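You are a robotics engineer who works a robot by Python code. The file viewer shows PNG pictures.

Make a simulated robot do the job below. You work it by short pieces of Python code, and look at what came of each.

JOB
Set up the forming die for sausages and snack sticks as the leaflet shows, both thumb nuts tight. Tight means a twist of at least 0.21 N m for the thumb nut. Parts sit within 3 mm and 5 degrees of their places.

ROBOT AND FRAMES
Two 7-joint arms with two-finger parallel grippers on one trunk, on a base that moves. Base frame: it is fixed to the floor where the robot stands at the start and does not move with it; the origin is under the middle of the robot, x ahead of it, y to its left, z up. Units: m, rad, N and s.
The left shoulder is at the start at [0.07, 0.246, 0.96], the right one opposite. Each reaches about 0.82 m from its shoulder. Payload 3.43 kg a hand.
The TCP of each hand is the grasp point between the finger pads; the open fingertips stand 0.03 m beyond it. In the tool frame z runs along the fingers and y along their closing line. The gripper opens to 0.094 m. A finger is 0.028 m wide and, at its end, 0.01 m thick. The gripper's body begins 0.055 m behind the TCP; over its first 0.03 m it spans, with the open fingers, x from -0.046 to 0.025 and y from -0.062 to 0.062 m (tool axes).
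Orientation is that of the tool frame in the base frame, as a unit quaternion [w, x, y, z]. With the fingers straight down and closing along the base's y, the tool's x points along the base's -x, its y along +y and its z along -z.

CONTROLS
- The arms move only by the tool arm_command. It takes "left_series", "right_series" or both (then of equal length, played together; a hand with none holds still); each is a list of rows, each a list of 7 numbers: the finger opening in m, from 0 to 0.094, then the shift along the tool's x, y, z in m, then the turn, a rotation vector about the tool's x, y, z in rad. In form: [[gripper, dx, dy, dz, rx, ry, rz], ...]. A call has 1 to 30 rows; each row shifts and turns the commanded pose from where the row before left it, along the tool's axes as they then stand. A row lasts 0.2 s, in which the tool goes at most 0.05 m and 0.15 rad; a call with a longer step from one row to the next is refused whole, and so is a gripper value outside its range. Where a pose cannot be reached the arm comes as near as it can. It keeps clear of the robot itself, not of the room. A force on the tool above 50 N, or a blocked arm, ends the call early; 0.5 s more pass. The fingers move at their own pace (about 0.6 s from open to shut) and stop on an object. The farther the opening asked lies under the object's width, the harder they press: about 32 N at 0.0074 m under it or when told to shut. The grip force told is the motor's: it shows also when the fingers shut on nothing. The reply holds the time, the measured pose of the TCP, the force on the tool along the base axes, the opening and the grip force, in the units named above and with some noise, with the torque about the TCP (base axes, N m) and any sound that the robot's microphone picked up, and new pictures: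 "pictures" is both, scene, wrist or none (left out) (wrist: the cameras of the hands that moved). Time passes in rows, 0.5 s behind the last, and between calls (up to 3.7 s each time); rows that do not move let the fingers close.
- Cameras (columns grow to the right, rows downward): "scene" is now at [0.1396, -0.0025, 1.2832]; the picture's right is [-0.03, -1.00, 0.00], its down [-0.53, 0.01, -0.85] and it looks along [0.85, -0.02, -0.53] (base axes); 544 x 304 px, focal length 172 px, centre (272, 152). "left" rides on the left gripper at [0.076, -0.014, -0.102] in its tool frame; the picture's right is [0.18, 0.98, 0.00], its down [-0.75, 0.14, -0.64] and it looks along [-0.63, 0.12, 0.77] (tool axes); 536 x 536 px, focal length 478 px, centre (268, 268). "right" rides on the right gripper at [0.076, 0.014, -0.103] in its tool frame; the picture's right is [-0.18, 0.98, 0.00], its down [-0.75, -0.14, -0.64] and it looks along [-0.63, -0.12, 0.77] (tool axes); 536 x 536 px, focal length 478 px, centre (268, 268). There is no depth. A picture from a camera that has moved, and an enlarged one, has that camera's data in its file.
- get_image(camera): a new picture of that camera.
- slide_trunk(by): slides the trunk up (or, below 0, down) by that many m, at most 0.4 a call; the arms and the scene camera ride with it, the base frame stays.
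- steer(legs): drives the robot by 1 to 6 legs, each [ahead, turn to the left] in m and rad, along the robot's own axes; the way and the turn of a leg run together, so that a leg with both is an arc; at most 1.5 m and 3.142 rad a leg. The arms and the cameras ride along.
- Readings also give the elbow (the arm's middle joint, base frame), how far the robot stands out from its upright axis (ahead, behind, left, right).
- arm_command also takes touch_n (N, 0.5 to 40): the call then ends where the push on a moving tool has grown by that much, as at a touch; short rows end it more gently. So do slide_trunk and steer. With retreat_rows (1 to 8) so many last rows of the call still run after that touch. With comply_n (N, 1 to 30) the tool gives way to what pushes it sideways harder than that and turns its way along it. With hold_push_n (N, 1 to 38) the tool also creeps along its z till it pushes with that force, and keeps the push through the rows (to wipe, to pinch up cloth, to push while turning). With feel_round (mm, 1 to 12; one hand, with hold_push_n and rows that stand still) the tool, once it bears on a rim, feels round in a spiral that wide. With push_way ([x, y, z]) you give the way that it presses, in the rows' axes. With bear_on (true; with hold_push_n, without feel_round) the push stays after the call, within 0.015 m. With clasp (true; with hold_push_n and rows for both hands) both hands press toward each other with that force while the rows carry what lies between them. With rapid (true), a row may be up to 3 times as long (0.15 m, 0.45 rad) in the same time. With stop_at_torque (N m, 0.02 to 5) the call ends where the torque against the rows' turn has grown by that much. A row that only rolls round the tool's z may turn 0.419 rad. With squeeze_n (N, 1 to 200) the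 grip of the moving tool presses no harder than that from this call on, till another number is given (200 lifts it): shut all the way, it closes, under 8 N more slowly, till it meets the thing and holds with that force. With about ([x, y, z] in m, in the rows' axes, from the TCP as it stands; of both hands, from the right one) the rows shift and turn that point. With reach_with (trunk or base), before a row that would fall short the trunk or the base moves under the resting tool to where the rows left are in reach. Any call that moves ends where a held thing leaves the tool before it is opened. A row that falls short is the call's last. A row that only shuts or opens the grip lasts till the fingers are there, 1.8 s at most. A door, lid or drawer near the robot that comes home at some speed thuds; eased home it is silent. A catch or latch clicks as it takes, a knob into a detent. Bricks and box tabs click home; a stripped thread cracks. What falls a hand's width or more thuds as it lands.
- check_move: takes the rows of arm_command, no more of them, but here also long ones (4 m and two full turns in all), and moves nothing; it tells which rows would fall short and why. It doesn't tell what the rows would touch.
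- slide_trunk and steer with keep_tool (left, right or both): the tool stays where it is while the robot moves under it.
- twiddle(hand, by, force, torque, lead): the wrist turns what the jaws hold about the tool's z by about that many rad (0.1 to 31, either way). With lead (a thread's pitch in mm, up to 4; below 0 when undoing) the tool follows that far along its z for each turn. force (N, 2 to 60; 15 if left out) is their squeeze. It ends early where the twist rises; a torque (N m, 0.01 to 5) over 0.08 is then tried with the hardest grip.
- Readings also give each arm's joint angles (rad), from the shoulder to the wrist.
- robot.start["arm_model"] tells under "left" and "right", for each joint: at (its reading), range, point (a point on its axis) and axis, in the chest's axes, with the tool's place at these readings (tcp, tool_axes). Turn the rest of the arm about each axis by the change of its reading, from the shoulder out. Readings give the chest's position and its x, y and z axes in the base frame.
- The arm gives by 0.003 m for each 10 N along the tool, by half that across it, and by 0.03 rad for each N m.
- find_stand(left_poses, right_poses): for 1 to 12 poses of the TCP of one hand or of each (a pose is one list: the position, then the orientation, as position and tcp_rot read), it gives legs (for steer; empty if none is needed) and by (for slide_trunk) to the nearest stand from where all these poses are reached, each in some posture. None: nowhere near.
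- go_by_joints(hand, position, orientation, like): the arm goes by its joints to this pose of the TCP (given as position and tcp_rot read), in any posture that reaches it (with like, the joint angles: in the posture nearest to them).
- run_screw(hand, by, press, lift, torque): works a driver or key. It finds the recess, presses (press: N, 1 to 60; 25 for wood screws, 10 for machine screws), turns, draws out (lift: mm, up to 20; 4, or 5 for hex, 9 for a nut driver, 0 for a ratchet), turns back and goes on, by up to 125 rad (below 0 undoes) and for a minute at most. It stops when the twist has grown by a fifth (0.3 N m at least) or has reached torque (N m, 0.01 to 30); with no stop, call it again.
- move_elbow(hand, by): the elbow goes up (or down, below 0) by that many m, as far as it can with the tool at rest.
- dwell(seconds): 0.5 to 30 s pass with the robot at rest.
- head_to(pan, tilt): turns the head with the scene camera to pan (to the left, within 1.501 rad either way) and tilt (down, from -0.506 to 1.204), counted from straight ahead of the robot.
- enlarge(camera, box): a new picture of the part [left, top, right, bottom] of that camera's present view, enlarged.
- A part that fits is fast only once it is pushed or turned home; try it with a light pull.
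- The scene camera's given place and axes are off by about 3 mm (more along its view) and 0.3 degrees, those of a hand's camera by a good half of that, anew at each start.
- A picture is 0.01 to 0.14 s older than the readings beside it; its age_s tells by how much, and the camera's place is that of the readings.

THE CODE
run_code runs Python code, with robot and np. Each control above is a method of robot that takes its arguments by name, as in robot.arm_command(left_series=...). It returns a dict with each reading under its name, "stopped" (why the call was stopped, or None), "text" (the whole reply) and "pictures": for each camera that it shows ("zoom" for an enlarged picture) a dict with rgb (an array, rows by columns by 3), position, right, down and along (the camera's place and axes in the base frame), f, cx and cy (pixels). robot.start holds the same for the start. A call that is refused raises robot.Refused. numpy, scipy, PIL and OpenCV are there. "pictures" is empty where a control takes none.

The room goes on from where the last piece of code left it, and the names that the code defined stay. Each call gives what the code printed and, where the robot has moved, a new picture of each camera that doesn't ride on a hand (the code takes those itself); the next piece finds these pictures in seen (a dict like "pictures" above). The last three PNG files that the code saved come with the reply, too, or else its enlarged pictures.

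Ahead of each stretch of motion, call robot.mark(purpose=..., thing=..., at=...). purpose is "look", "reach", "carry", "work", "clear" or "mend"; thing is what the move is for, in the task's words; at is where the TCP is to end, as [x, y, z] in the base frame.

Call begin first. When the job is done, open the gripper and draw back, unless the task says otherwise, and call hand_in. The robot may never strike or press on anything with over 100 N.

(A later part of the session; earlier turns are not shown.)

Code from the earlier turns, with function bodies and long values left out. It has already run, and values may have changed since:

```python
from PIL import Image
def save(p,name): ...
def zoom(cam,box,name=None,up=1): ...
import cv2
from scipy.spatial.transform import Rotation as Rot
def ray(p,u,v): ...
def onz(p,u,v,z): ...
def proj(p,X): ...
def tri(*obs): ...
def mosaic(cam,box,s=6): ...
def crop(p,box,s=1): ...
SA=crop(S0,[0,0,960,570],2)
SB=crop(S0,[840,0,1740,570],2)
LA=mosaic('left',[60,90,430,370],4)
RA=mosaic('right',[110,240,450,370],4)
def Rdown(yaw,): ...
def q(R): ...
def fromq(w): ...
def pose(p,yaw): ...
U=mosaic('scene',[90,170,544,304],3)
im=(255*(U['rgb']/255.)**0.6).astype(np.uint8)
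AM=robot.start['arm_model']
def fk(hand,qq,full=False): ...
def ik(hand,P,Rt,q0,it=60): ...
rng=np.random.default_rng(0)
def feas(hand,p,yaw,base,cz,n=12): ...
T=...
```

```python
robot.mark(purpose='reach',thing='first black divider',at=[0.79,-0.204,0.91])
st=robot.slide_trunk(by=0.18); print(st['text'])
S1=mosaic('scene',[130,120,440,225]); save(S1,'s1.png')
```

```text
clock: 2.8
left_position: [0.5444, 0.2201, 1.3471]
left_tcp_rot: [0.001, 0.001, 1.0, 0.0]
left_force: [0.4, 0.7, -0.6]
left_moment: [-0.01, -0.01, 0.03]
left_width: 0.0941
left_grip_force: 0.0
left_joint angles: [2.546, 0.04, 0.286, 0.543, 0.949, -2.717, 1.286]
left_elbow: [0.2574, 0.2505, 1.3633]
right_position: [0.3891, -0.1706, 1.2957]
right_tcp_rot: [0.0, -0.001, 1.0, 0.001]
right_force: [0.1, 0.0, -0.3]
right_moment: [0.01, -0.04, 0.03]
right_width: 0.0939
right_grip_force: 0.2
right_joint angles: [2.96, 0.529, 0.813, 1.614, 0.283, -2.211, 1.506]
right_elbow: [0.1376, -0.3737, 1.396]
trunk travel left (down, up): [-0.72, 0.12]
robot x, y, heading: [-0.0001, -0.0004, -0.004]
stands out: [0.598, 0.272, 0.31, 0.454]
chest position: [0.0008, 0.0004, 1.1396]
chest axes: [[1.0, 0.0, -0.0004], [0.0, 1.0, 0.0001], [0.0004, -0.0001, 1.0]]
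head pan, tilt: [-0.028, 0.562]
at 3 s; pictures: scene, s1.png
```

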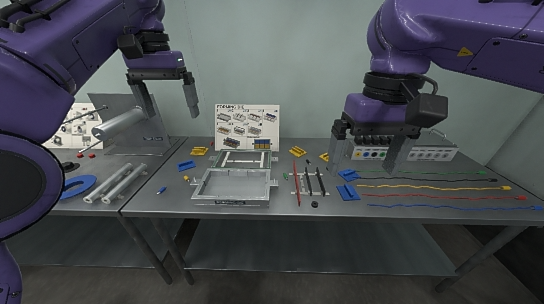

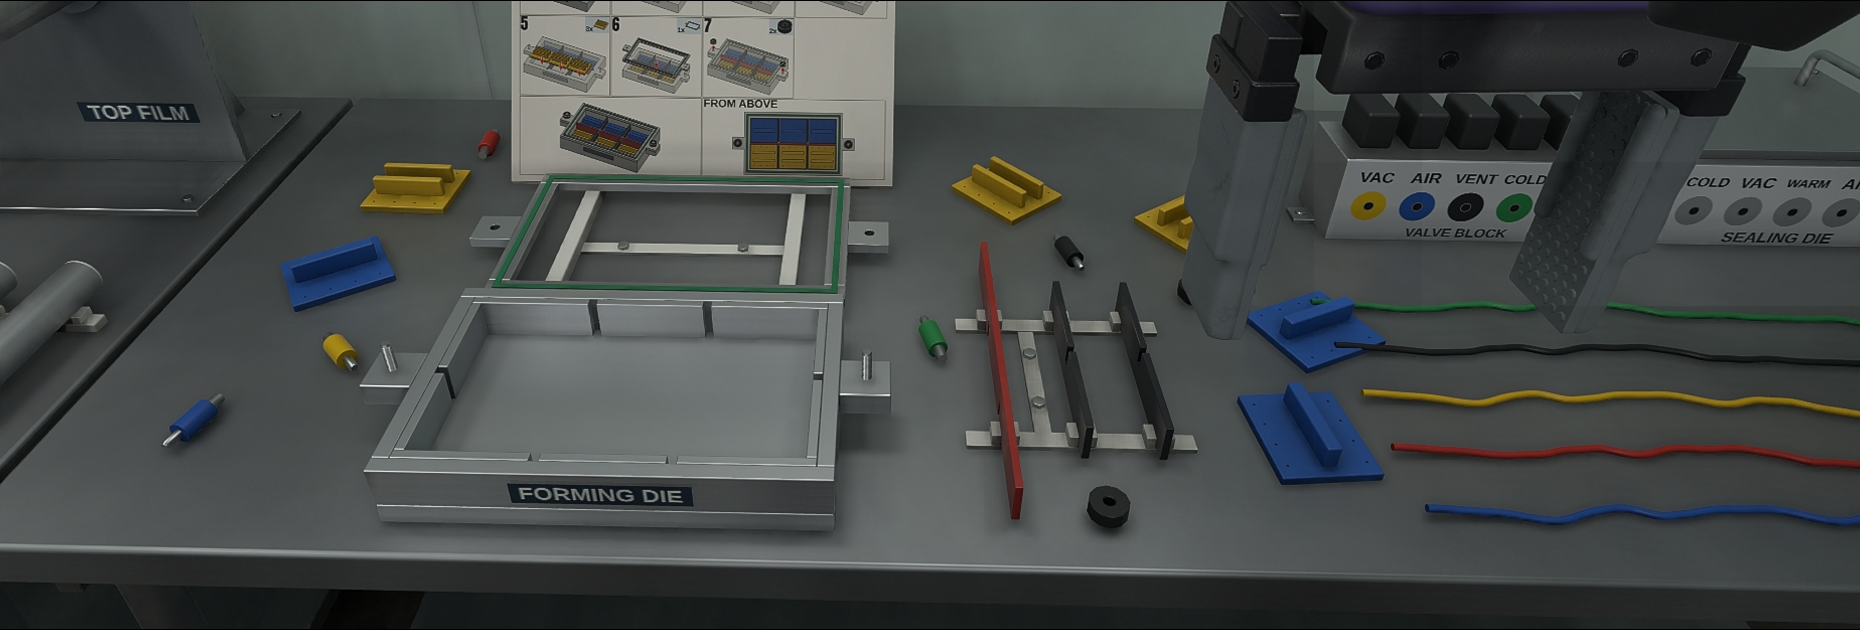

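```python
L1=mosaic('left',[0,150,536,380],3); save(L1,'l1.png')
R1=mosaic('right',[0,170,536,380],3); save(R1,'r1.png')
st=robot.steer(legs=[[0.15,0.32],[0.222,-0.107]]); print(st['text'])
```

```text
clock: 6.4
left_position: [0.8507, 0.4139, 1.3445]
left_tcp_rot: [0.001, -0.107, 0.994, 0.0]
left_force: [0.9, -0.6, 0.2]
left_moment: [-0.02, 0.03, 0.02]
left_width: 0.0941
left_grip_force: 0.1
left_joint angles: [2.543, 0.04, 0.286, 0.538, 0.956, -2.726, 1.292]
left_elbow: [0.5633, 0.3819, 1.3665]
right_position: [0.7809, -0.0005, 1.2967]
right_tcp_rot: [0.0, -0.109, 0.994, 0.0]
right_force: [0.2, 1.2, 0.6]
right_moment: [0.02, 0.01, 0.01]
right_width: 0.0939
right_grip_force: 0.0
right_joint angles: [2.962, 0.525, 0.813, 1.611, 0.286, -2.213, 1.506]
right_elbow: [0.5785, -0.253, 1.3925]
trunk travel left (down, up): [-0.72, 0.12]
robot x, y, heading: [0.3635, 0.0823, 0.217]
stands out: [0.599, 0.272, 0.31, 0.452]
chest position: [0.3669, 0.0825, 1.1406]
chest axes: [[0.9771, 0.2126, -0.0005], [-0.2126, 0.9771, -0.0001], [0.0005, 0.0002, 1.0]]
head pan, tilt: [-0.028, 0.562]
at 6 s; pictures: scene, l1.png, r1.png
```

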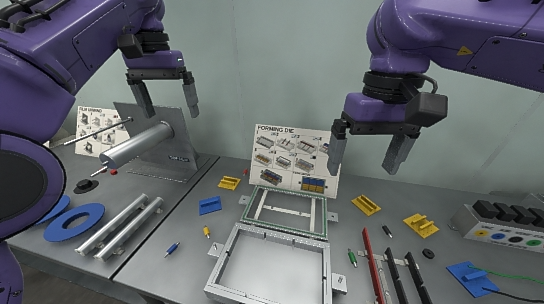

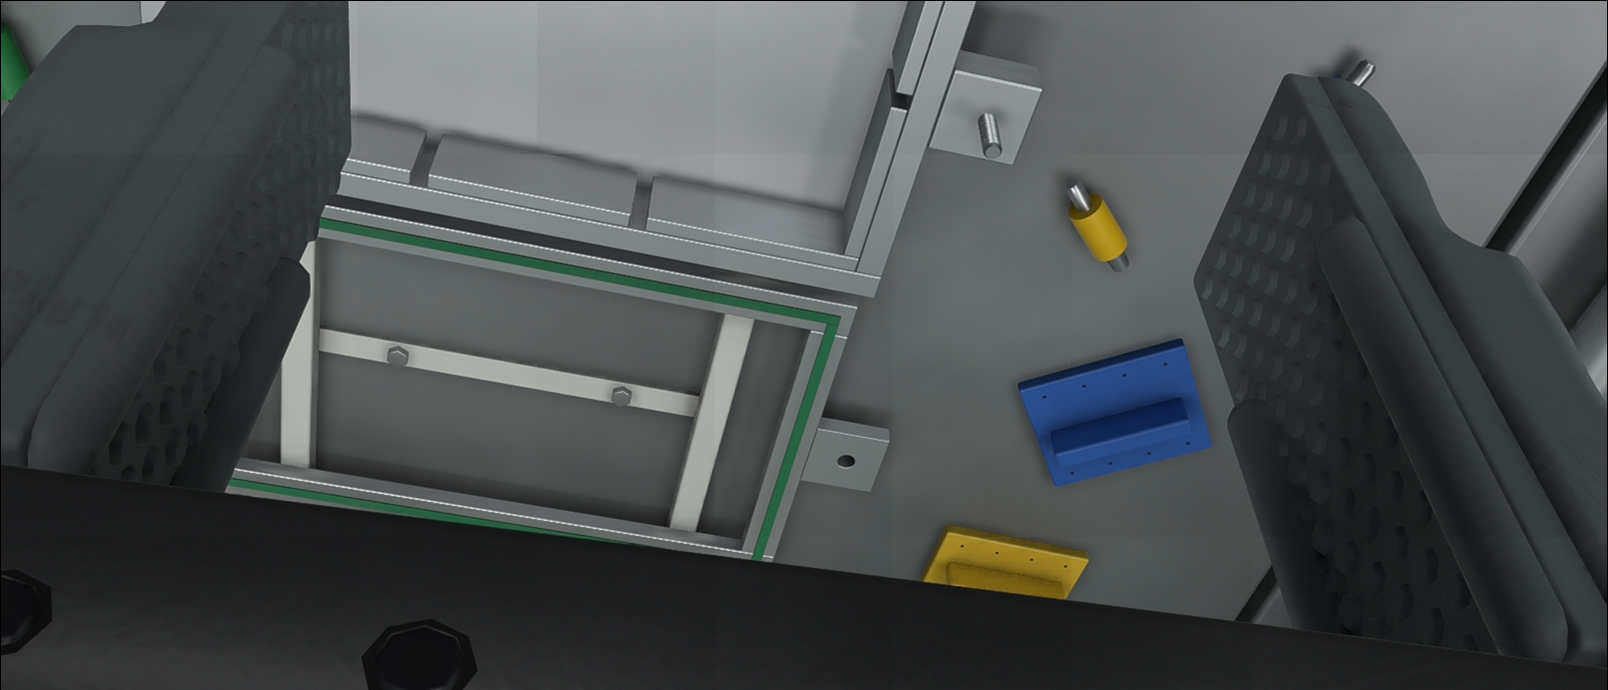

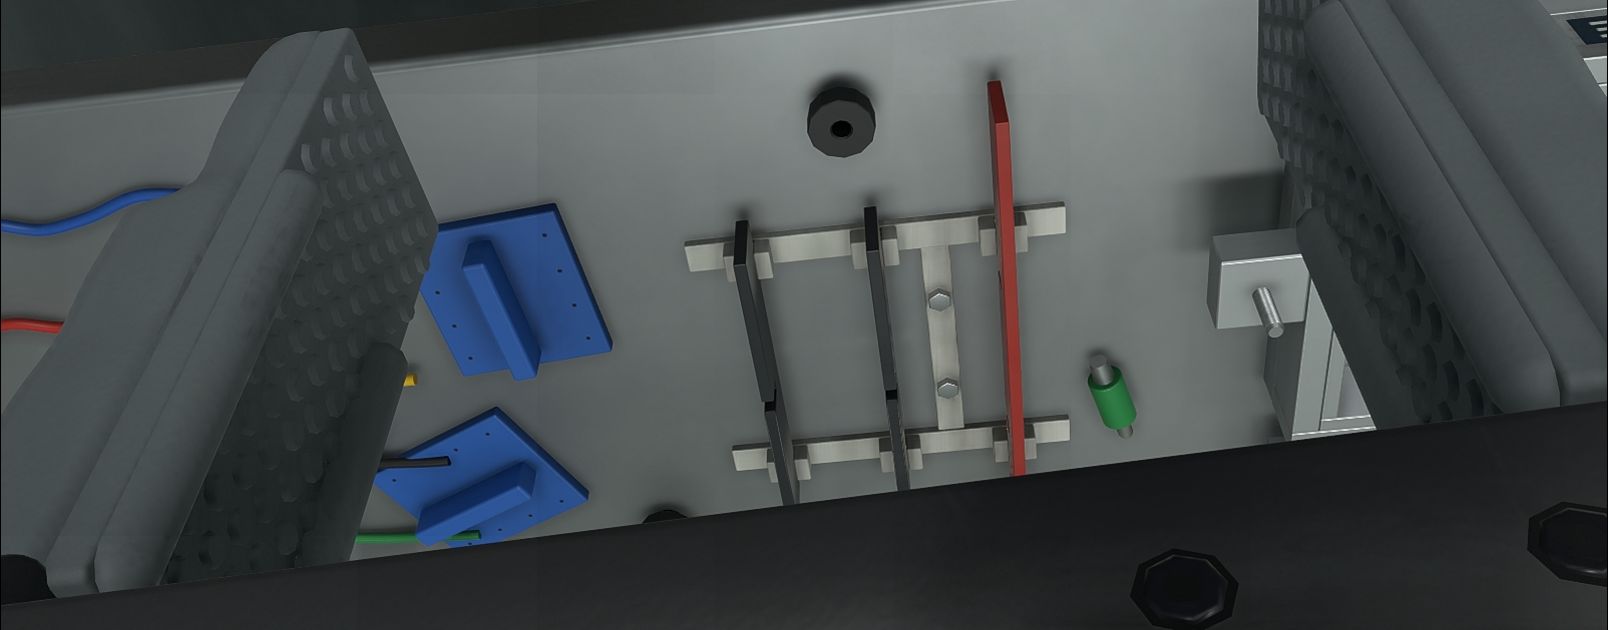

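```python
robot.mark(purpose='look',thing='forming die and its parts',at=[0.781,0.0,1.297])
st=robot.head_to(pan=-0.27,tilt=1.0)
S2=mosaic('scene',[130,50,460,230]); save(S2,'s2.png')
R2=mosaic('right',[0,0,536,400],3); save(R2,'r2.png')
L2=mosaic('left',[0,0,536,400],3); save(L2,'l2.png')
print({k:v for k,v in S2.items() if k!='rgb'})
```

```text
{'position': array([0.4844, 0.0891, 1.4278]), 'right': array([-0.058 , -0.9983,  0.    ]), 'down': array([-0.8394,  0.0487, -0.5413]), 'along': array([ 0.5404, -0.0314, -0.8408]), 'f': 1030.8000000000002, 'cx': 852.0, 'cy': 612.0, 'age_s': 0.022}
at 8 s; pictures: scene, s2.png, r2.png, l2.png
```

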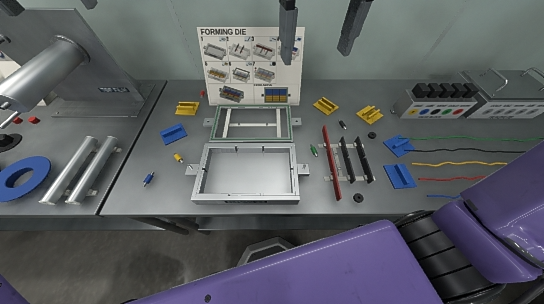

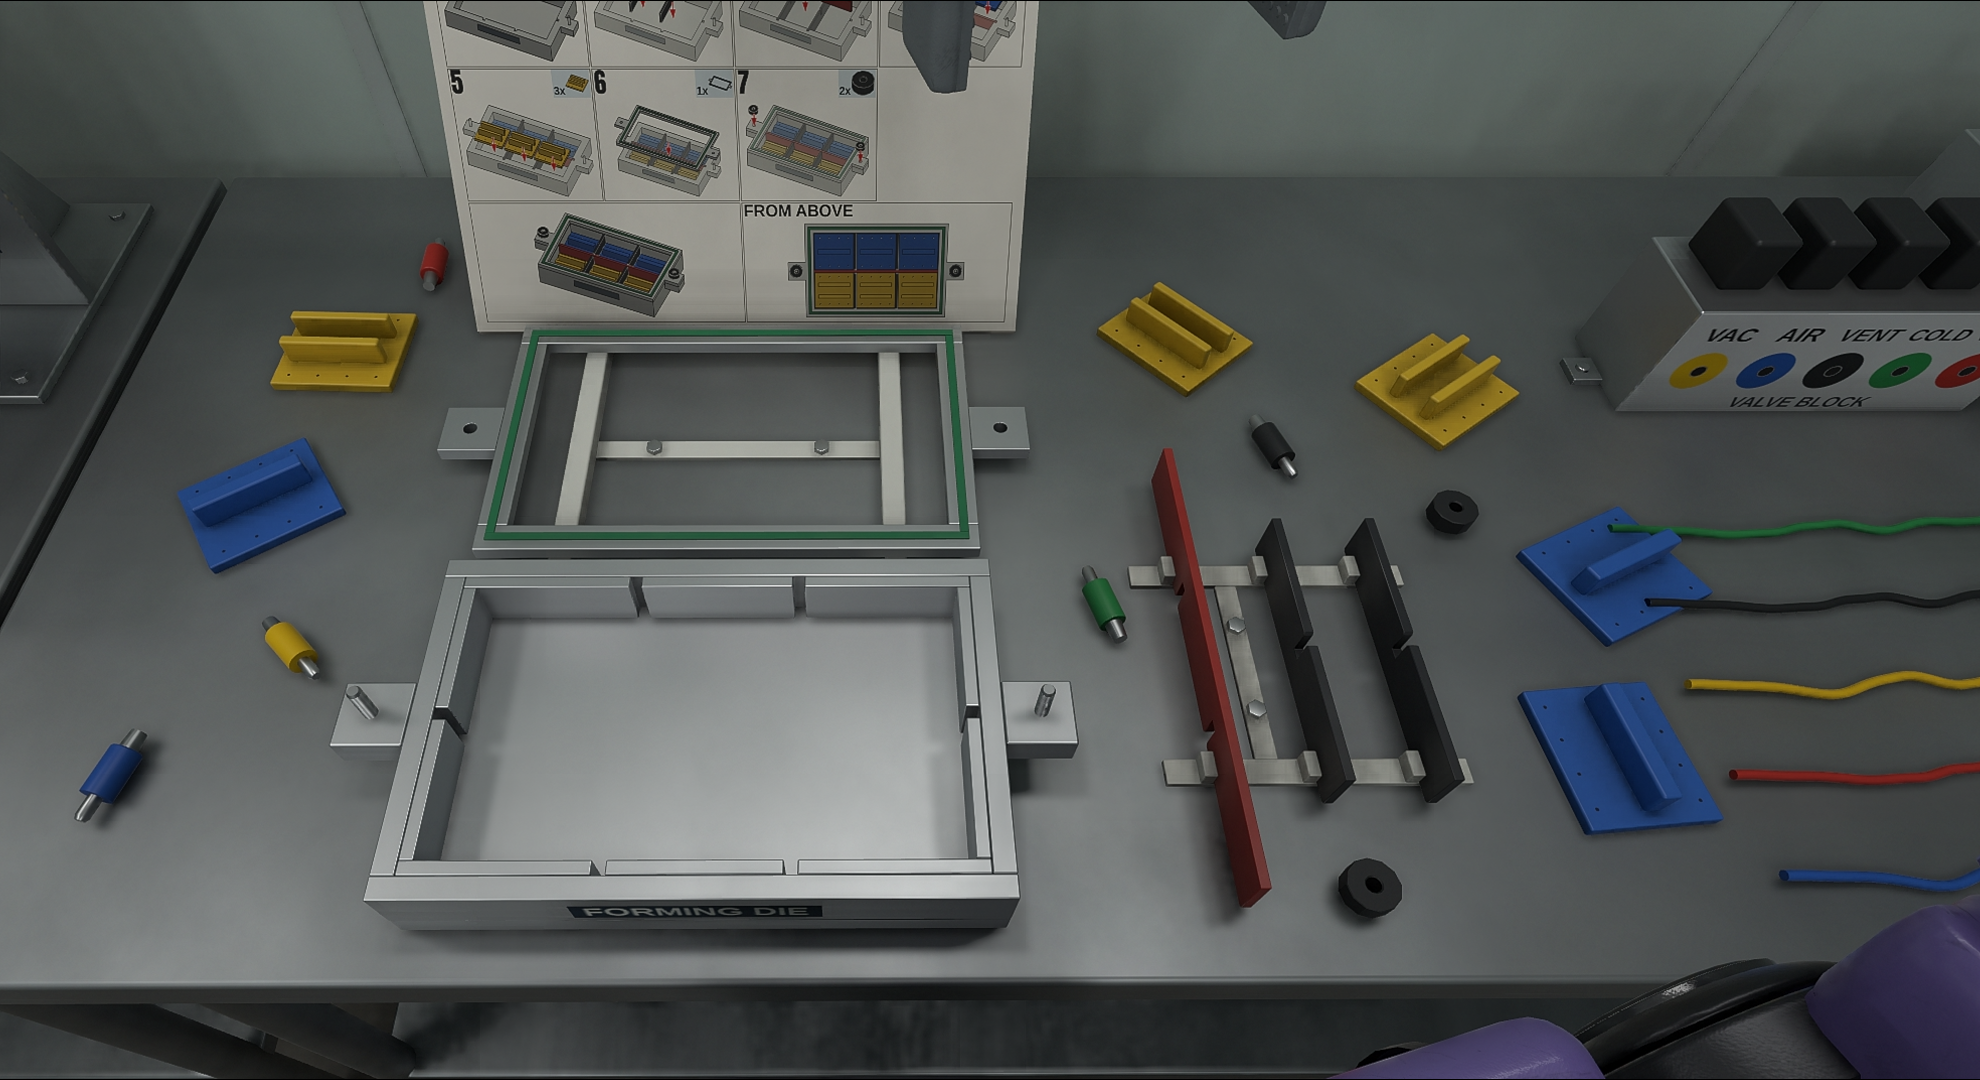

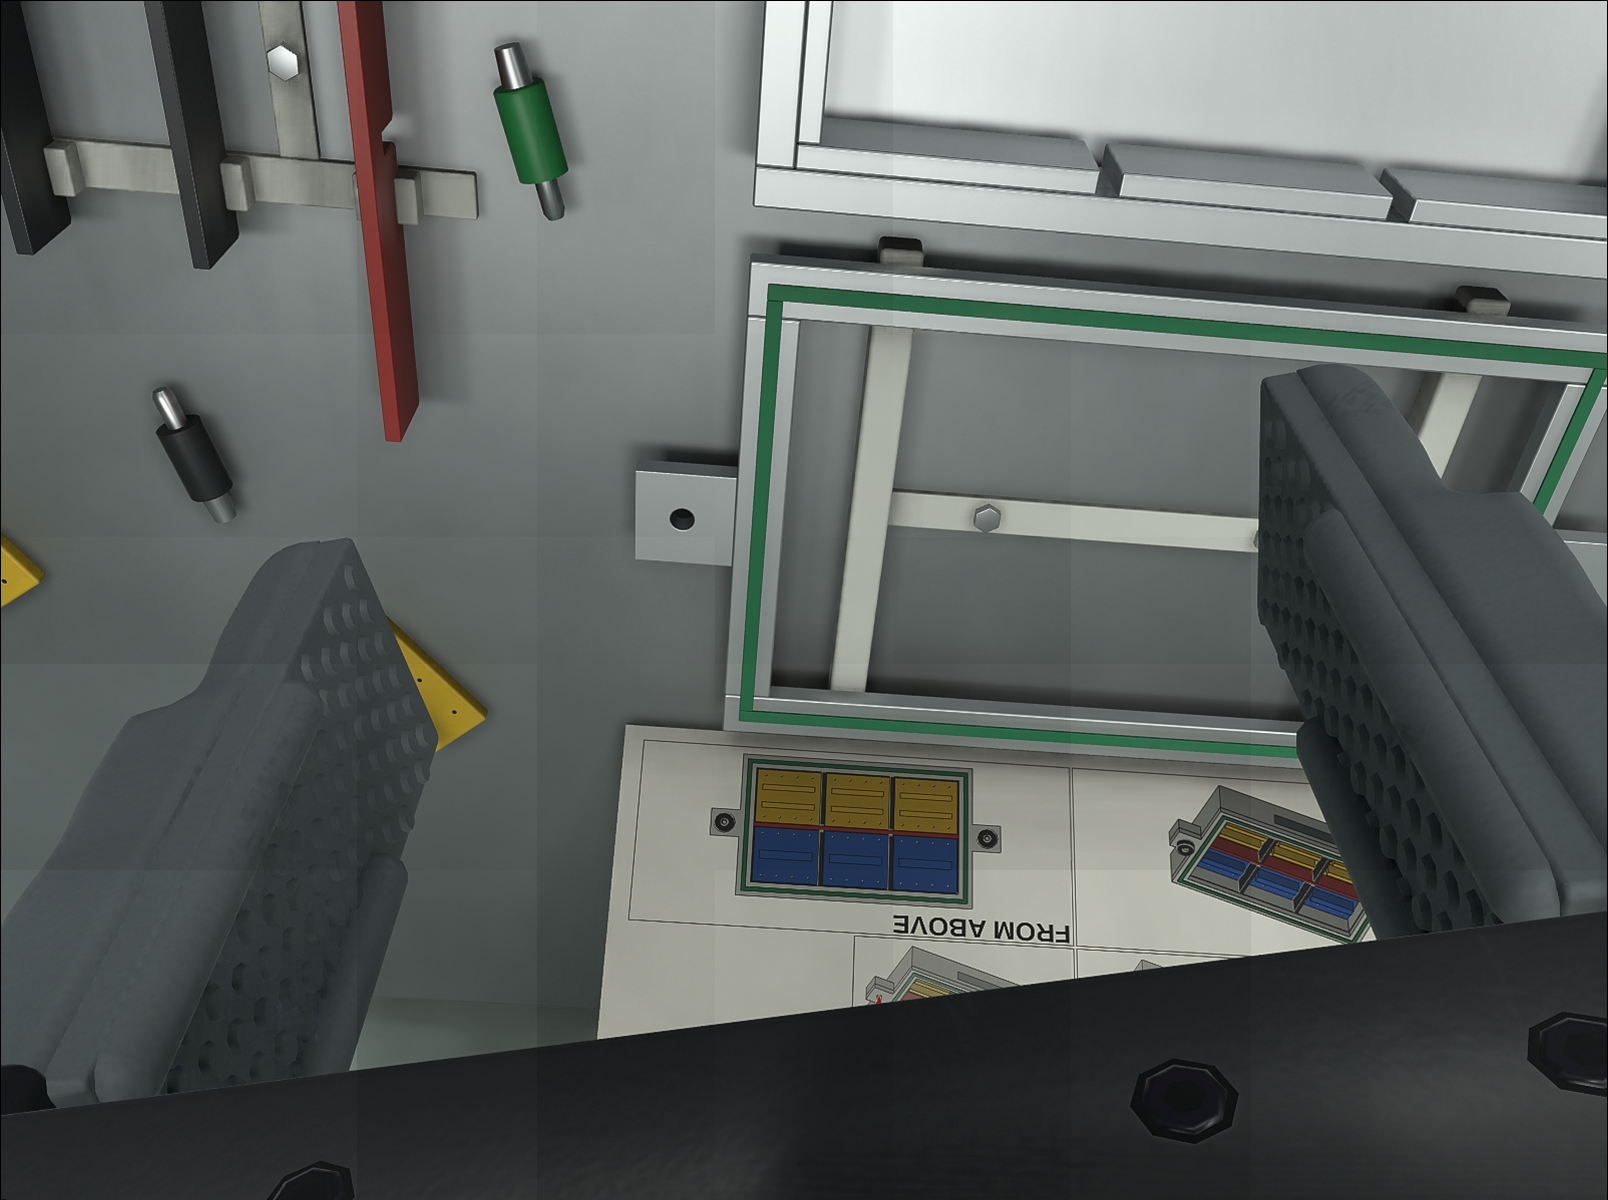

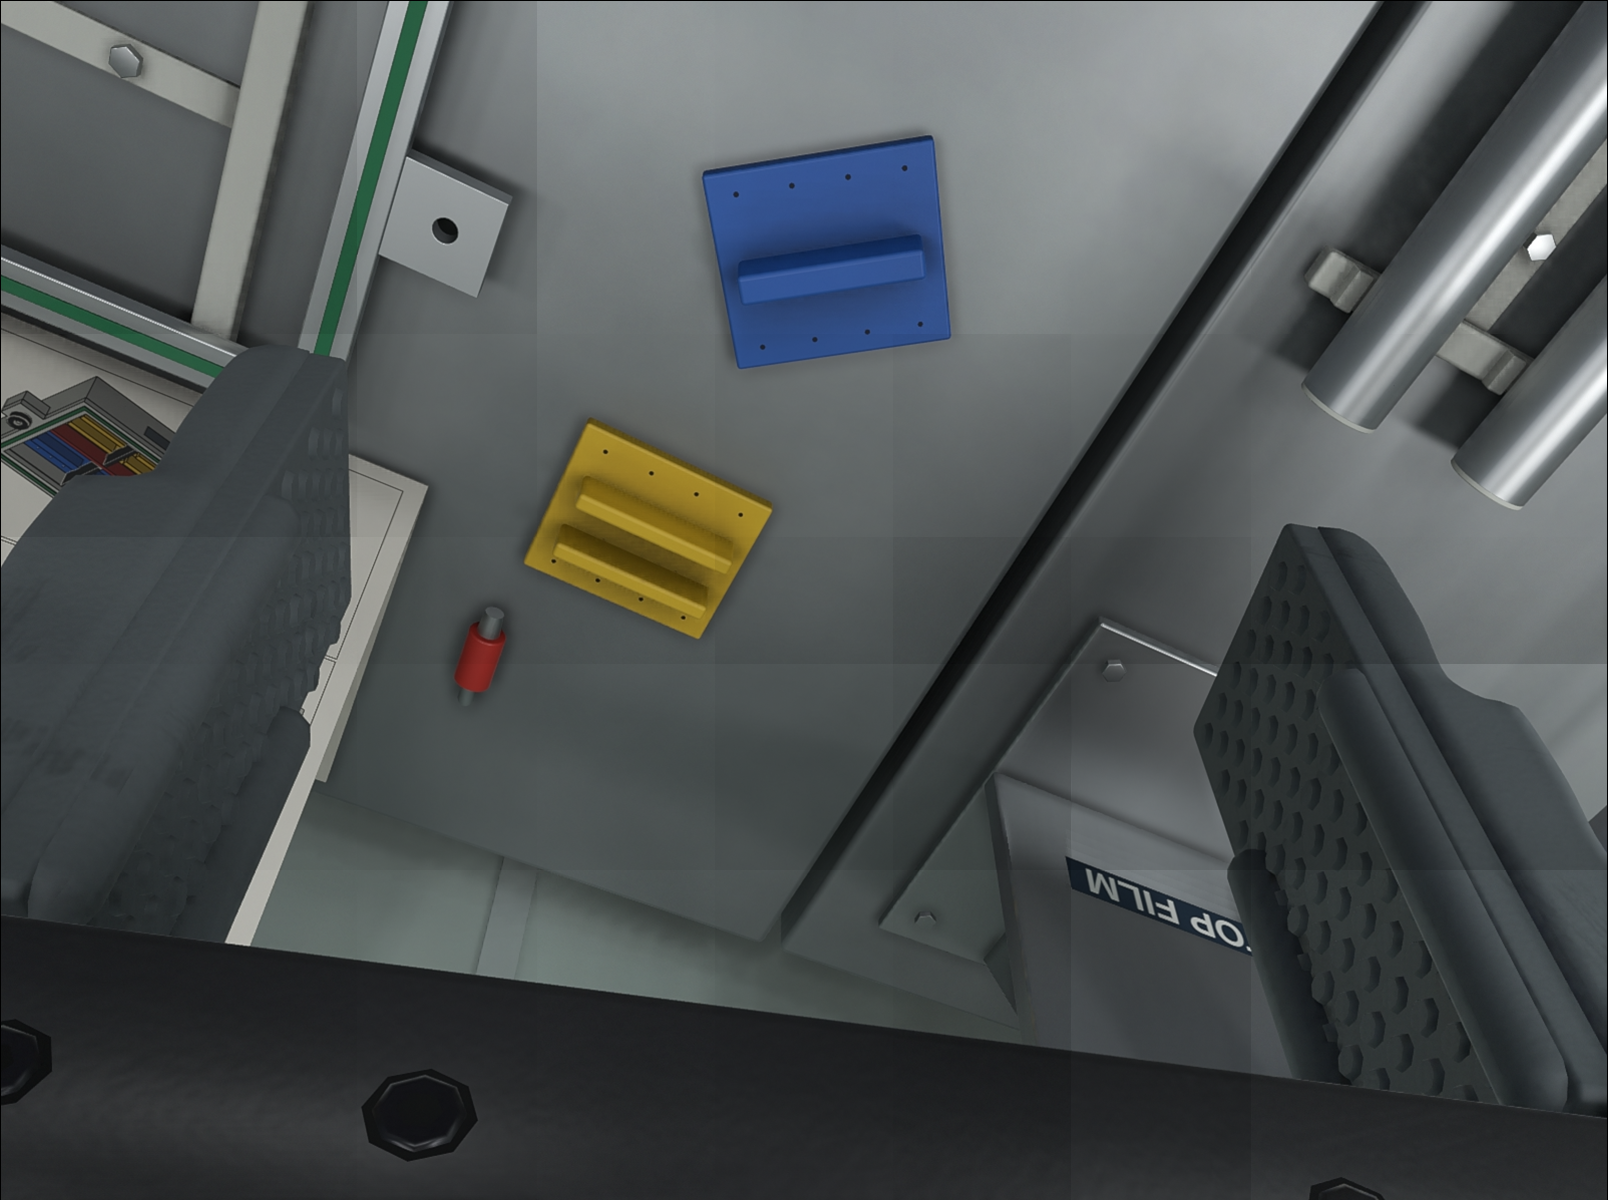

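```python
from scipy.optimize import least_squares
IM={}; OBS=[]
def reg(name,p,cam,shot=None): IM[name]=(p,cam,shot or name)
for n,p,c,s in [('SA',SA,'scene','S0'),('SB',SB,'scene','S0'),('S1',S1,'scene',None),('S2',S2,'scene',None),('LA',LA,'left',None),('L1',L1,'left',None),('L2',L2,'left',None),('RA',RA,'right',None),('R1',R1,'right',None),('R2',R2,'right',None)]: reg(n,p,c,s)
import re
def addobs(txt):
    for line in txt.strip().splitlines():
        n,rest=line.split(':')
        for m in re.finditer(r'(\w+)\(([-\d.]+),([-\d.]+)\)',rest): OBS.append((n.strip(),m[1],float(m[2]),float(m[3])))
addobs('''
dFL: SA(579,766), LA(1211,400), S1(364,470), S2(364,899)
dFR: SA(1664,782), S1(835,479), S2(1019,898)
dBL: SA(836,448), S1(465,288), S2(450,560), L1(874,296)
dBR: S1(843,294), S2(988,560), R2(754,205)
studL: SA(646,521), LA(1155,842), S1(386,346), S2(352,691), L1(993,151)
studR: SA(1739,540), S1(867,354), S2(1048,690), R1(1275,330)
lugLF: SA(586,614), LA(1239,728), S1(360,385), S2(331,745), L1(1041,89)
lugRF: SA(1794,632), S1(891,395), S2(1077,742), R1(1221,264)
holeL: SA(916,364), S1(495,227), S2(470,428), L1(846,461), L2(445,230)
holeR: SA(1743,374), S1(869,233), S2(1000,427.5), R2(682,519)
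flLF: SA(860,382), S1(470,238), S2(438,450), L1(888,442), L2(509,204)
flRF: SA(1786,394), S1(888,245), S2(1029,449), R2(636,471)
flRB: SA(1786,356), S1(888,222), S2(1023,406), R2(636,559)
fFR: S2(980,548), R2(751,263)
fFL: S2(472,549), L1(856,308)
redF: SB(411,809), RA(975,294), S1(1018,488), S2(1264,888), R1(1002,122)
redB: SB(317,380), S1(984,242), S2(1168,449), R2(393,441)
redFb: SB(401,890), RA(957,203), S1(1015,518), S2(1248,907), R1(994,82)
b1F: SB(567,700), S1(1088,429), S2(1350,780), R1(872,250)
b1Fb: SB(555,779), S1(1086,458), S2(1330,802), R1(870,208)
b1B: SB(480,448), S1(1056,282), S2(1276,519), R2(201,268)
b2F: S1(1169,431), S2(1459,779), R1(740,264)
b2B: SB(629,450), S1(1123,283), S2(1369,519), R2(25,253)
nut1: SB(617,849), RA(696,282), S1(1109,501), S2(1374,885), R1(842,129)
boltB: SB(423,592), S1(1029,352), S2(1237,624), R1(948,389), R2(283,63)
boltF: SB(446,677), S1(1038,401), S2(1257,708), R1(939,300)
boltL: S1(623,244), S2(654,446), L1(622,397), L2(124,61)
boltR: S1(743,246), S2(821,446), L1(398,357), R2(987,519)
floorBL: SA(891,551), LA(893,876), S2(491,618), L1(843,211)
dFLb: SA(625,897), LA(1178,285), S1(382,521), S2(401,928)
bLh1: SA(490,493), S2(223,551), L1(1165,364), L2(905,168)
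bLh4: SA(656,455), S2(321,507), L1(1044,397), L2(736,194)
yLh1: SA(657,331), S2(289,375), L1(1066,566), L2(741,514)
yLh4: SA(790,334), S2(374,376), L1(962,546), L2(605,452)
''')
CAL={c:np.zeros(6) for c in ['scene','left','right']}; SHOT={}; PT={}
def corr(p,cam,sh=None,cal=None):
    d=(CAL[cam] if cal is None else cal)+(0 if sh is None else sh)
    A=np.array([p['right'],p['down'],p['along']]).T
    A2=A@Rot.from_rotvec(d[:3]).as_matrix()
    P=dict(p);P['position']=np.array(p['position'])+A@d[3:];P['right'],P['down'],P['along']=A2.T
    return P
def C(n): p,c,s=IM[n]; return corr(p,c,SHOT.get(s))
EXTRA=[]
def ba(verbose=True):
    names=sorted({o[0] for o in OBS}); shots=sorted({IM[o[1]][2] for o in OBS}); cams=list(CAL)
    for n in names:
        if n not in PT: PT[n]=tri(*[(C(o[1]),o[2],o[3]) for o in OBS if o[0]==n])[0]
    x0=np.r_[np.concatenate([CAL[c] for c in cams]),np.concatenate([SHOT.get(s,np.zeros(6)) for s in shots]),np.concatenate([PT[n] for n in names])]
    by={}
    for o in OBS: by.setdefault(o[1],[]).append(o)
    idx={k:(np.array([names.index(o[0]) for o in v]),np.array([o[2:] for o in v])) for k,v in by.items()}
    def un(x): return x[:18].reshape(3,6),x[18:18+6*len(shots)].reshape(-1,6),x[18+6*len(shots):].reshape(-1,3)
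    def f(x):
        c,s,P=un(x);r=[]
        for k,(ii,uv) in idx.items():
            p,cam,sh=IM[k]
            r.append(((proj(corr(p,cam,s[shots.index(sh)],c[cams.index(cam)]),P[ii])-uv)/1.0).ravel())
        r.append((c/np.array([[.005]*3+[.003,.003,.005],[.003]*3+[.0017,.0017,.003],[.003]*3+[.0017,.0017,.003]])).ravel())
        r.append((s/np.array([.0006]*3+[.0003]*3)).ravel())
        for e in EXTRA: r.append(e(dict(zip(cams,c)),dict(zip(names,P))))
        return np.concatenate(r)
    R=least_squares(f,x0,loss='soft_l1',f_scale=2,x_scale=1e-3)
    c,s,P=un(R.x)
    CAL.update(zip(cams,c));SHOT.update(zip(shots,s));PT.update(zip(names,P))
    res=[(round(float(np.linalg.norm(proj(C(o[1]),PT[o[0]])-o[2:])),1),o[0],o[1]) for o in OBS]
    print('rms',np.sqrt(np.mean([r[0]**2 for r in res])),sorted(res)[-6:])
    for k in cams: print(k,CAL[k])
    if verbose:
        for n in names: print(n,PT[n])
ba()
print({k:(v*1000).round(1) for k,v in SHOT.items()})
```

```text
rms 0.8266986494087833 [(1.9, 'b1F', 'R1'), (1.9, 'dBL', 'S2'), (1.9, 'dBL', 'SA'), (2.0, 'b1F', 'S1'), (2.2, 'studL', 'S1'), (2.4, 'bLh4', 'SA')]
scene [-0.0026  0.0012 -0.0019 -0.002  -0.0038  0.0061]
left [-0.0012 -0.0013 -0.0018  0.0005 -0.0004 -0.0001]
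right [ 0.0016  0.001   0.0015 -0.0002 -0.001  -0.0045]
b1B [ 0.8844 -0.2071  0.8971]
b1F [ 0.7031 -0.1968  0.8978]
b1Fb [ 0.7029 -0.1975  0.866 ]
b2B [ 0.8809 -0.2668  0.8973]
b2F [ 0.7005 -0.2573  0.8968]
bLh1 [0.9202 0.4856 0.8659]
bLh4 [0.9545 0.4294 0.8655]
boltB [ 0.8254 -0.1757  0.8655]
boltF [ 0.7651 -0.1726  0.8659]
boltL [0.9986 0.2035 0.8648]
boltR [0.9921 0.0834 0.8644]
dBL [0.87   0.3149 0.9112]
dBR [ 0.8533 -0.0143  0.9107]
dFL [0.6623 0.3256 0.9107]
dFLb [0.6618 0.3254 0.8596]
dFR [ 0.6443 -0.0035  0.9119]
fFL [0.8985 0.3126 0.885 ]
fFR [ 0.882  -0.0159  0.8831]
flLF [0.9865 0.3491 0.8836]
flRB [ 1.0041 -0.0626  0.8838]
flRF [ 0.9641 -0.0605  0.884 ]
floorBL [0.8489 0.2955 0.8767]
holeL [1.0051 0.3295 0.8837]
holeR [ 0.9847 -0.0428  0.8842]
lugLF [0.7492 0.3604 0.9113]
lugRF [ 0.7282 -0.0479  0.911 ]
nut1 [ 0.6506 -0.202   0.8771]
redB [ 0.9473 -0.1502  0.8979]
redF [ 0.6465 -0.1341  0.8974]
redFb [ 0.6457 -0.1342  0.8664]
studL [0.7678 0.3415 0.9364]
studR [ 0.7483 -0.0303  0.9354]
yLh1 [1.0841 0.4814 0.8657]
yLh4 [1.0787 0.4155 0.8661]
{'L1': array([-0.6, -0.7, -0.1, -0.3,  0.2,  0. ]), 'L2': array([ 0.1,  0.1,  0.1,  0. , -0.1, -0. ]), 'LA': array([ 0.4,  0.5, -0. ,  0.3, -0.2,  0. ]), 'R1': array([ 0.2,  0.6, -0. ,  0.2, -0.1,  0. ]), 'R2': array([ 0.1, -0.1,  0.1, -0. , -0.1, -0.1]), 'RA': array([-0.2, -0.4,  0. , -0.2,  0.1,  0. ]), 'S0': array([-0.2,  0.2,  0.1, -0. ,  0.1,  0.2]), 'S1': array([-0.1,  0.1, -0.1,  0. , -0. , -0.1]), 'S2': array([ 0.2, -0.2, -0. , -0. , -0.1, -0. ])}
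at 8 s; pictures: none, as the robot has not moved
```

```python
DC=np.array([0.7577,0.1557]); DY=np.radians(-3.0)
def R2d(a): return np.array([[np.cos(a),-np.sin(a)],[np.sin(a),np.cos(a)]])
def die(x,y,z): return np.r_[DC+R2d(DY)@[x,y],z]
def todie(P): return np.r_[R2d(-DY)@(np.array(P[:2])-DC),P[2]]
def ortho(p,c,yaw,z,xr,yr,s=4,grid=10,gam=1.0):
    # picture: up = +x, left = +y ; mm ranges
    xs=np.arange(xr[1]*s,xr[0]*s,-1)/s;ys=np.arange(yr[1]*s,yr[0]*s,-1)/s
    X,Y=np.meshgrid(xs,ys,indexing='ij')
    W=np.stack([X,Y],-1)/1000@R2d(yaw).T+np.array(c[:2])
    uv=proj(p,np.concatenate([W,np.full(X.shape+(1,),z)],-1)).astype(np.float32)-0.5
    im=cv2.remap(p['rgb'],uv[...,0],uv[...,1],cv2.INTER_CUBIC)
    if gam!=1: im=(255*(im/255.)**gam).astype(np.uint8)
    if grid:
        ov=im.copy()
        for x in range(int(np.ceil(xr[0]/grid))*grid,int(xr[1]),grid):
            r=int(round((xr[1]-x)*s));cv2.line(ov,(0,r),(im.shape[1],r),(0,255,255),1)
        for y in range(int(np.ceil(yr[0]/grid))*grid,int(yr[1]),grid):
            r=int(round((yr[1]-y)*s));cv2.line(ov,(r,0),(r,im.shape[0]),(0,255,255),1)
        im=cv2.addWeighted(im,0.75,ov,0.25,0)
        for x in range(int(np.ceil(xr[0]/grid))*grid,int(xr[1]),grid): cv2.putText(im,str(x),(2,int((xr[1]-x)*s)+4),0,0.4,(255,255,0),1)
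        for y in range(int(np.ceil(yr[0]/grid))*grid,int(yr[1]),grid): cv2.putText(im,str(y),(int((yr[1]-y)*s)-12,12),0,0.35,(255,255,0),1)
    return im
Image.fromarray(ortho(C('S2'),DC,DY,0.911,[-115,115],[-215,215])).save('o1.png')
Image.fromarray(ortho(C('LA'),DC,DY,0.911,[-115,115],[-70,215],5)).save('o2.png')
```

```text
at 8 s; pictures: o1.png, o2.png
```

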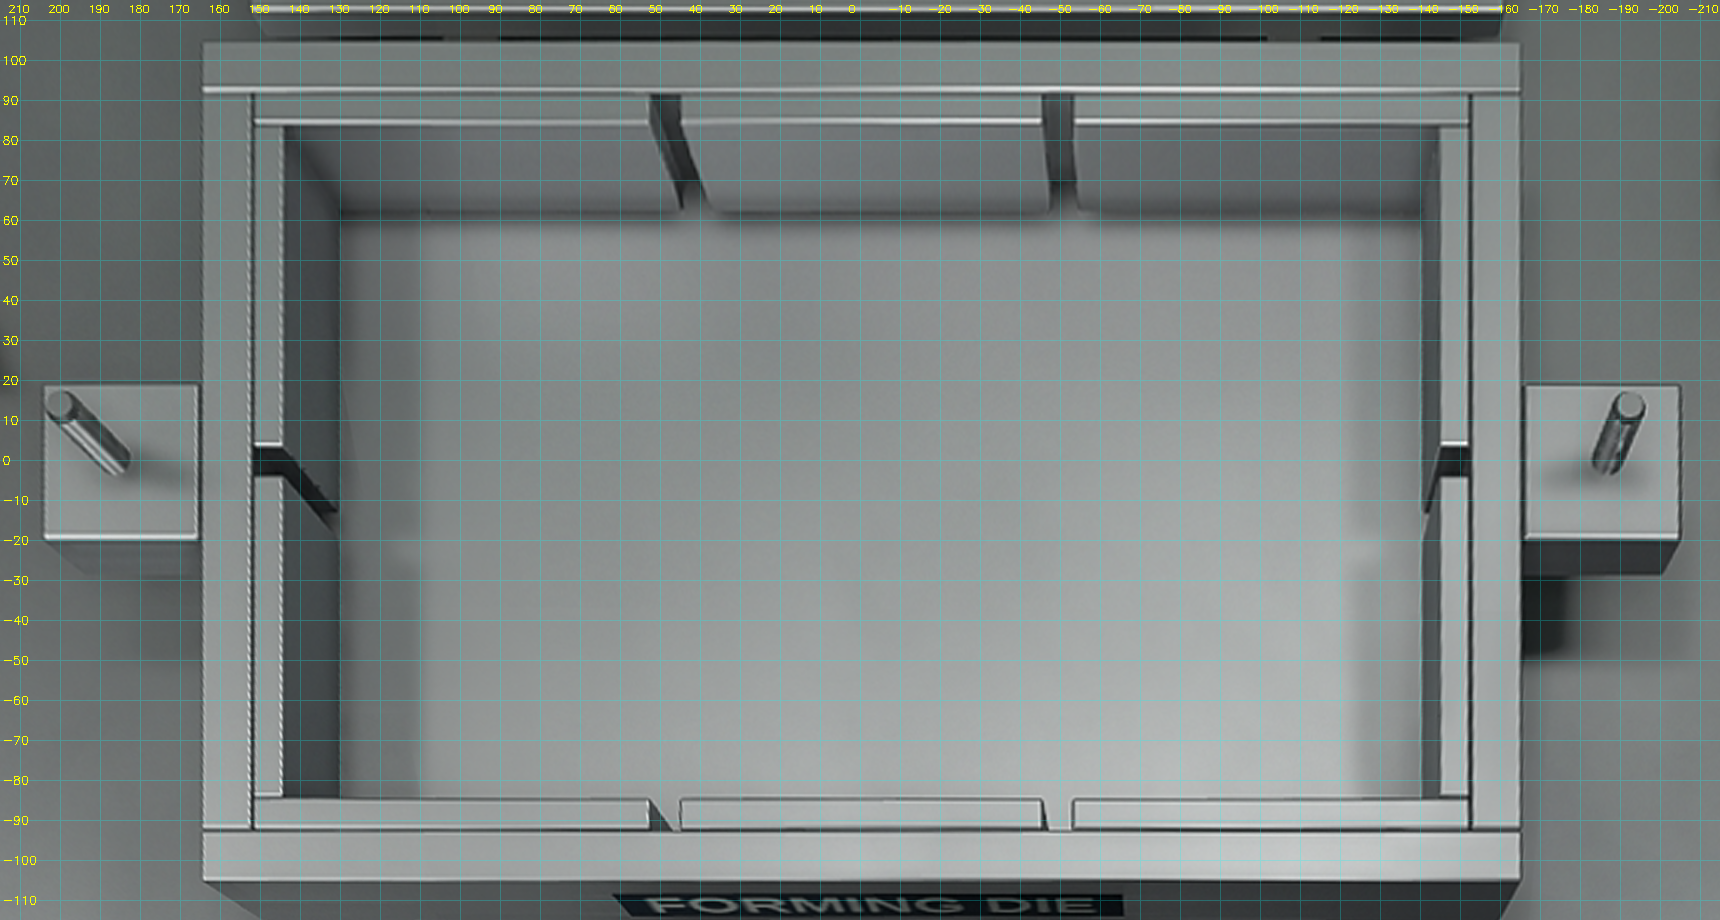

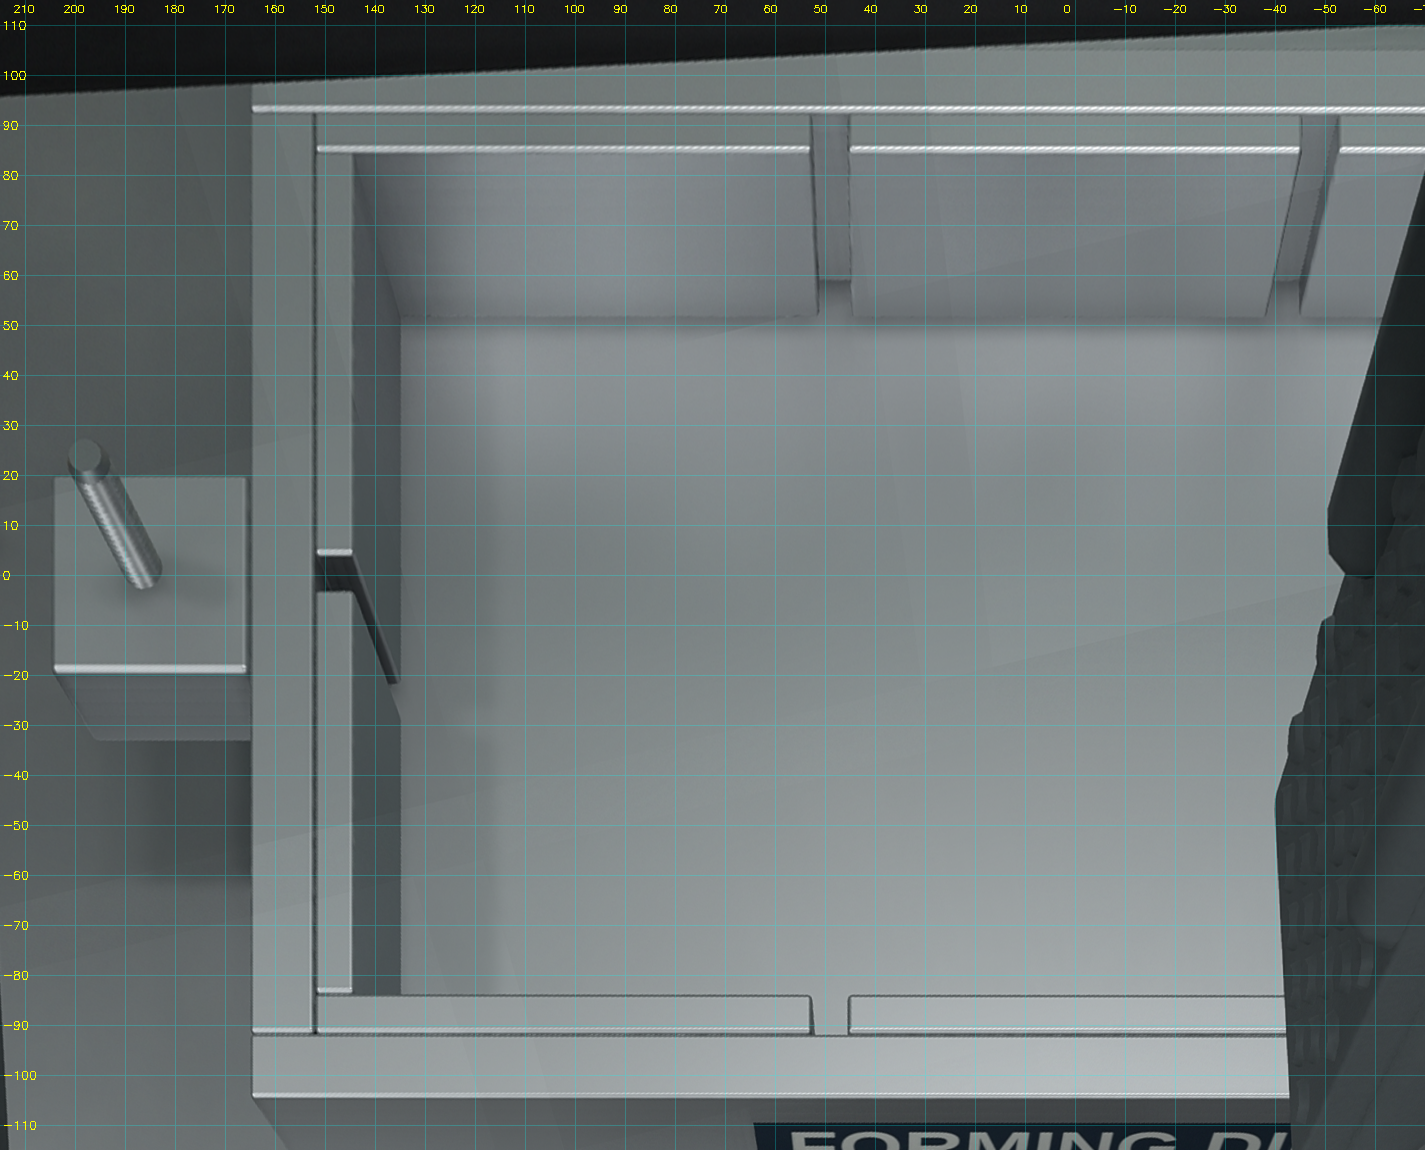

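```python
DC=die(0.0001,-0.0003,0)[:2]
ST=st
def cur(h): return np.array(ST[h+'_position']),fromq(ST[h+'_tcp_rot'])
GR={'left':0.094,'right':0.094}
def Rd(y): return Rdown(np.radians(y))
def curve(pts,r=0.04):
    pts=[np.array(p,float) for p in pts]; out=[pts[0]]
    rs=r if hasattr(r,'__len__') else [r]*len(pts)
    for i in range(1,len(pts)-1):
        a,b,c=pts[i-1:i+2];la,lc=np.linalg.norm(b-a),np.linalg.norm(c-b)
        ri=rs[i-1] if hasattr(rs[i-1],'__len__') else (rs[i-1],rs[i-1])
        A=b+(a-b)/la*min(ri[0],la*(1 if i==1 else .5));Cc=b+(c-b)/lc*min(ri[1],lc*(1 if i==len(pts)-2 else .5))
        for t in np.linspace(0,1,20): out.append((1-t)**2*A+2*t*(1-t)*b+t*t*Cc)
    out.append(pts[-1]);out=np.array(out)
    s=np.r_[0,np.cumsum(np.linalg.norm(np.diff(out,axis=0),axis=1)+1e-12)]
    return out,s
def ease(t,a=0.3):
    t=np.clip(t,0,1);v=1/(1-a)
    return np.where(t<a,v*t*t/(2*a),np.where(t>1-a,1-v*(1-t)**2/(2*a),v*(t-a/2)))
def plan(h,pts,R1=None,g=None,v=0.04,w=0.13,r=0.04,rot=(0,1),gs=(0,1),n=None,start=None,rv=None):
    p0,R0=start or cur(h); R1=R0 if R1 is None else R1
    out,s=curve([p0]+list(pts),r); L=s[-1]
    rv=(R1*R0.inv()).as_rotvec() if rv is None else rv
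    g0=GR[h];g=g0 if g is None else g
    for N in ([n] if n else range(1,200)):
        u=ease(np.arange(N+1)/N)
        P=np.stack([np.interp(u*L,s,out[:,k]) for k in range(3)],1)
        f=np.clip((u-rot[0])/(rot[1]-rot[0]),0,1)
        if rot!=(0,1): f=ease(f,0.15)
        if np.linalg.norm(np.diff(P,axis=0),axis=1).max()<=v and np.diff(f).max()*np.linalg.norm(rv)<=w: break
    Rs=[Rot.from_rotvec(rv*x)*R0 for x in f]
    G=g0+(g-g0)*np.clip((u-gs[0])/(gs[1]-gs[0]),0,1)
    return [[float(np.clip(G[i+1],0,0.094))]+Rs[i].inv().apply(P[i+1]-P[i]).tolist()+(Rs[i].inv()*Rs[i+1]).as_rotvec().tolist() for i in range(N)]
def show(h):
    p,R=cur(h); e=(R*Rd(0).inv()).as_euler('zyx',degrees=True); 
    print(h,'p',p,'die mm',(todie(p)*1000).round(1),'yaw,tilts',e.round(2),'F',ST[h+'_force'],'M',ST[h+'_moment'],'w',ST[h+'_width'],'gf',ST[h+'_grip_force'],'stop',ST['stopped'],{k:v for k,v in ST.items() if k not in robot.start})
def cmd(h,rows,quiet=False,**kw):
    global ST
    for i in range(0,len(rows),30):
        ST=robot.arm_command(**{h+'_series':rows[i:i+30]},**kw)
        if ST['stopped']: break
    GR[h]=rows[-1][0]
    if not quiet: show(h)
    return ST
def chk(h,rows): print(robot.check_move(**{h+'_series':rows[:30]})['text'])
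def mark(purpose,thing,at): robot.mark(purpose=purpose,thing=thing,at=[float(x) for x in at])
b1=(PT['b1B']+PT['b1F'])/2
rows=plan('right',[[b1[0],b1[1],1.03],[b1[0],b1[1],0.945]],Rd(-3.1),g=0.03,r=[(0.2,0.06)])
print(len(rows)); chk('right',rows)
```

```text
15
every row is in reach
at 8 s; pictures: scene
```

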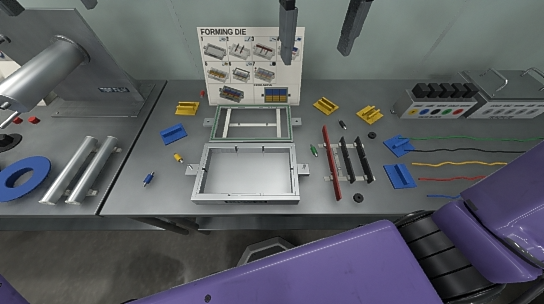

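```python
mark('reach','first black divider',[b1[0],b1[1],0.906])
cmd('right',rows); print(ST['right_joint angles'],ST['right_elbow'],ST['chest position'])
R3=mosaic('right',[0,0,536,380],2); save(R3,'r3.png')
S3=mosaic('scene',[290,110,420,210]); save(S3,'s3.png')
```

```text
right p [ 0.792  -0.2038  0.9426] die mm [  53.  -356.9  942.6] yaw,tilts [-3.21  0.12 -0.23] F [-0.7, -0.1, -1.0] M [0.01, -0.01, 0.02] w 0.0299 gf 0.0 stop None {"right joints allow a turn about the tool's z of": [1.396, -4.887]}
[2.524, 1.77, 0.651, 2.299, -0.96, -2.103, 1.59] [0.5452, -0.4227, 1.095] [0.3665, 0.082, 1.1405]
at 11 s; pictures: scene, r3.png, s3.png
```

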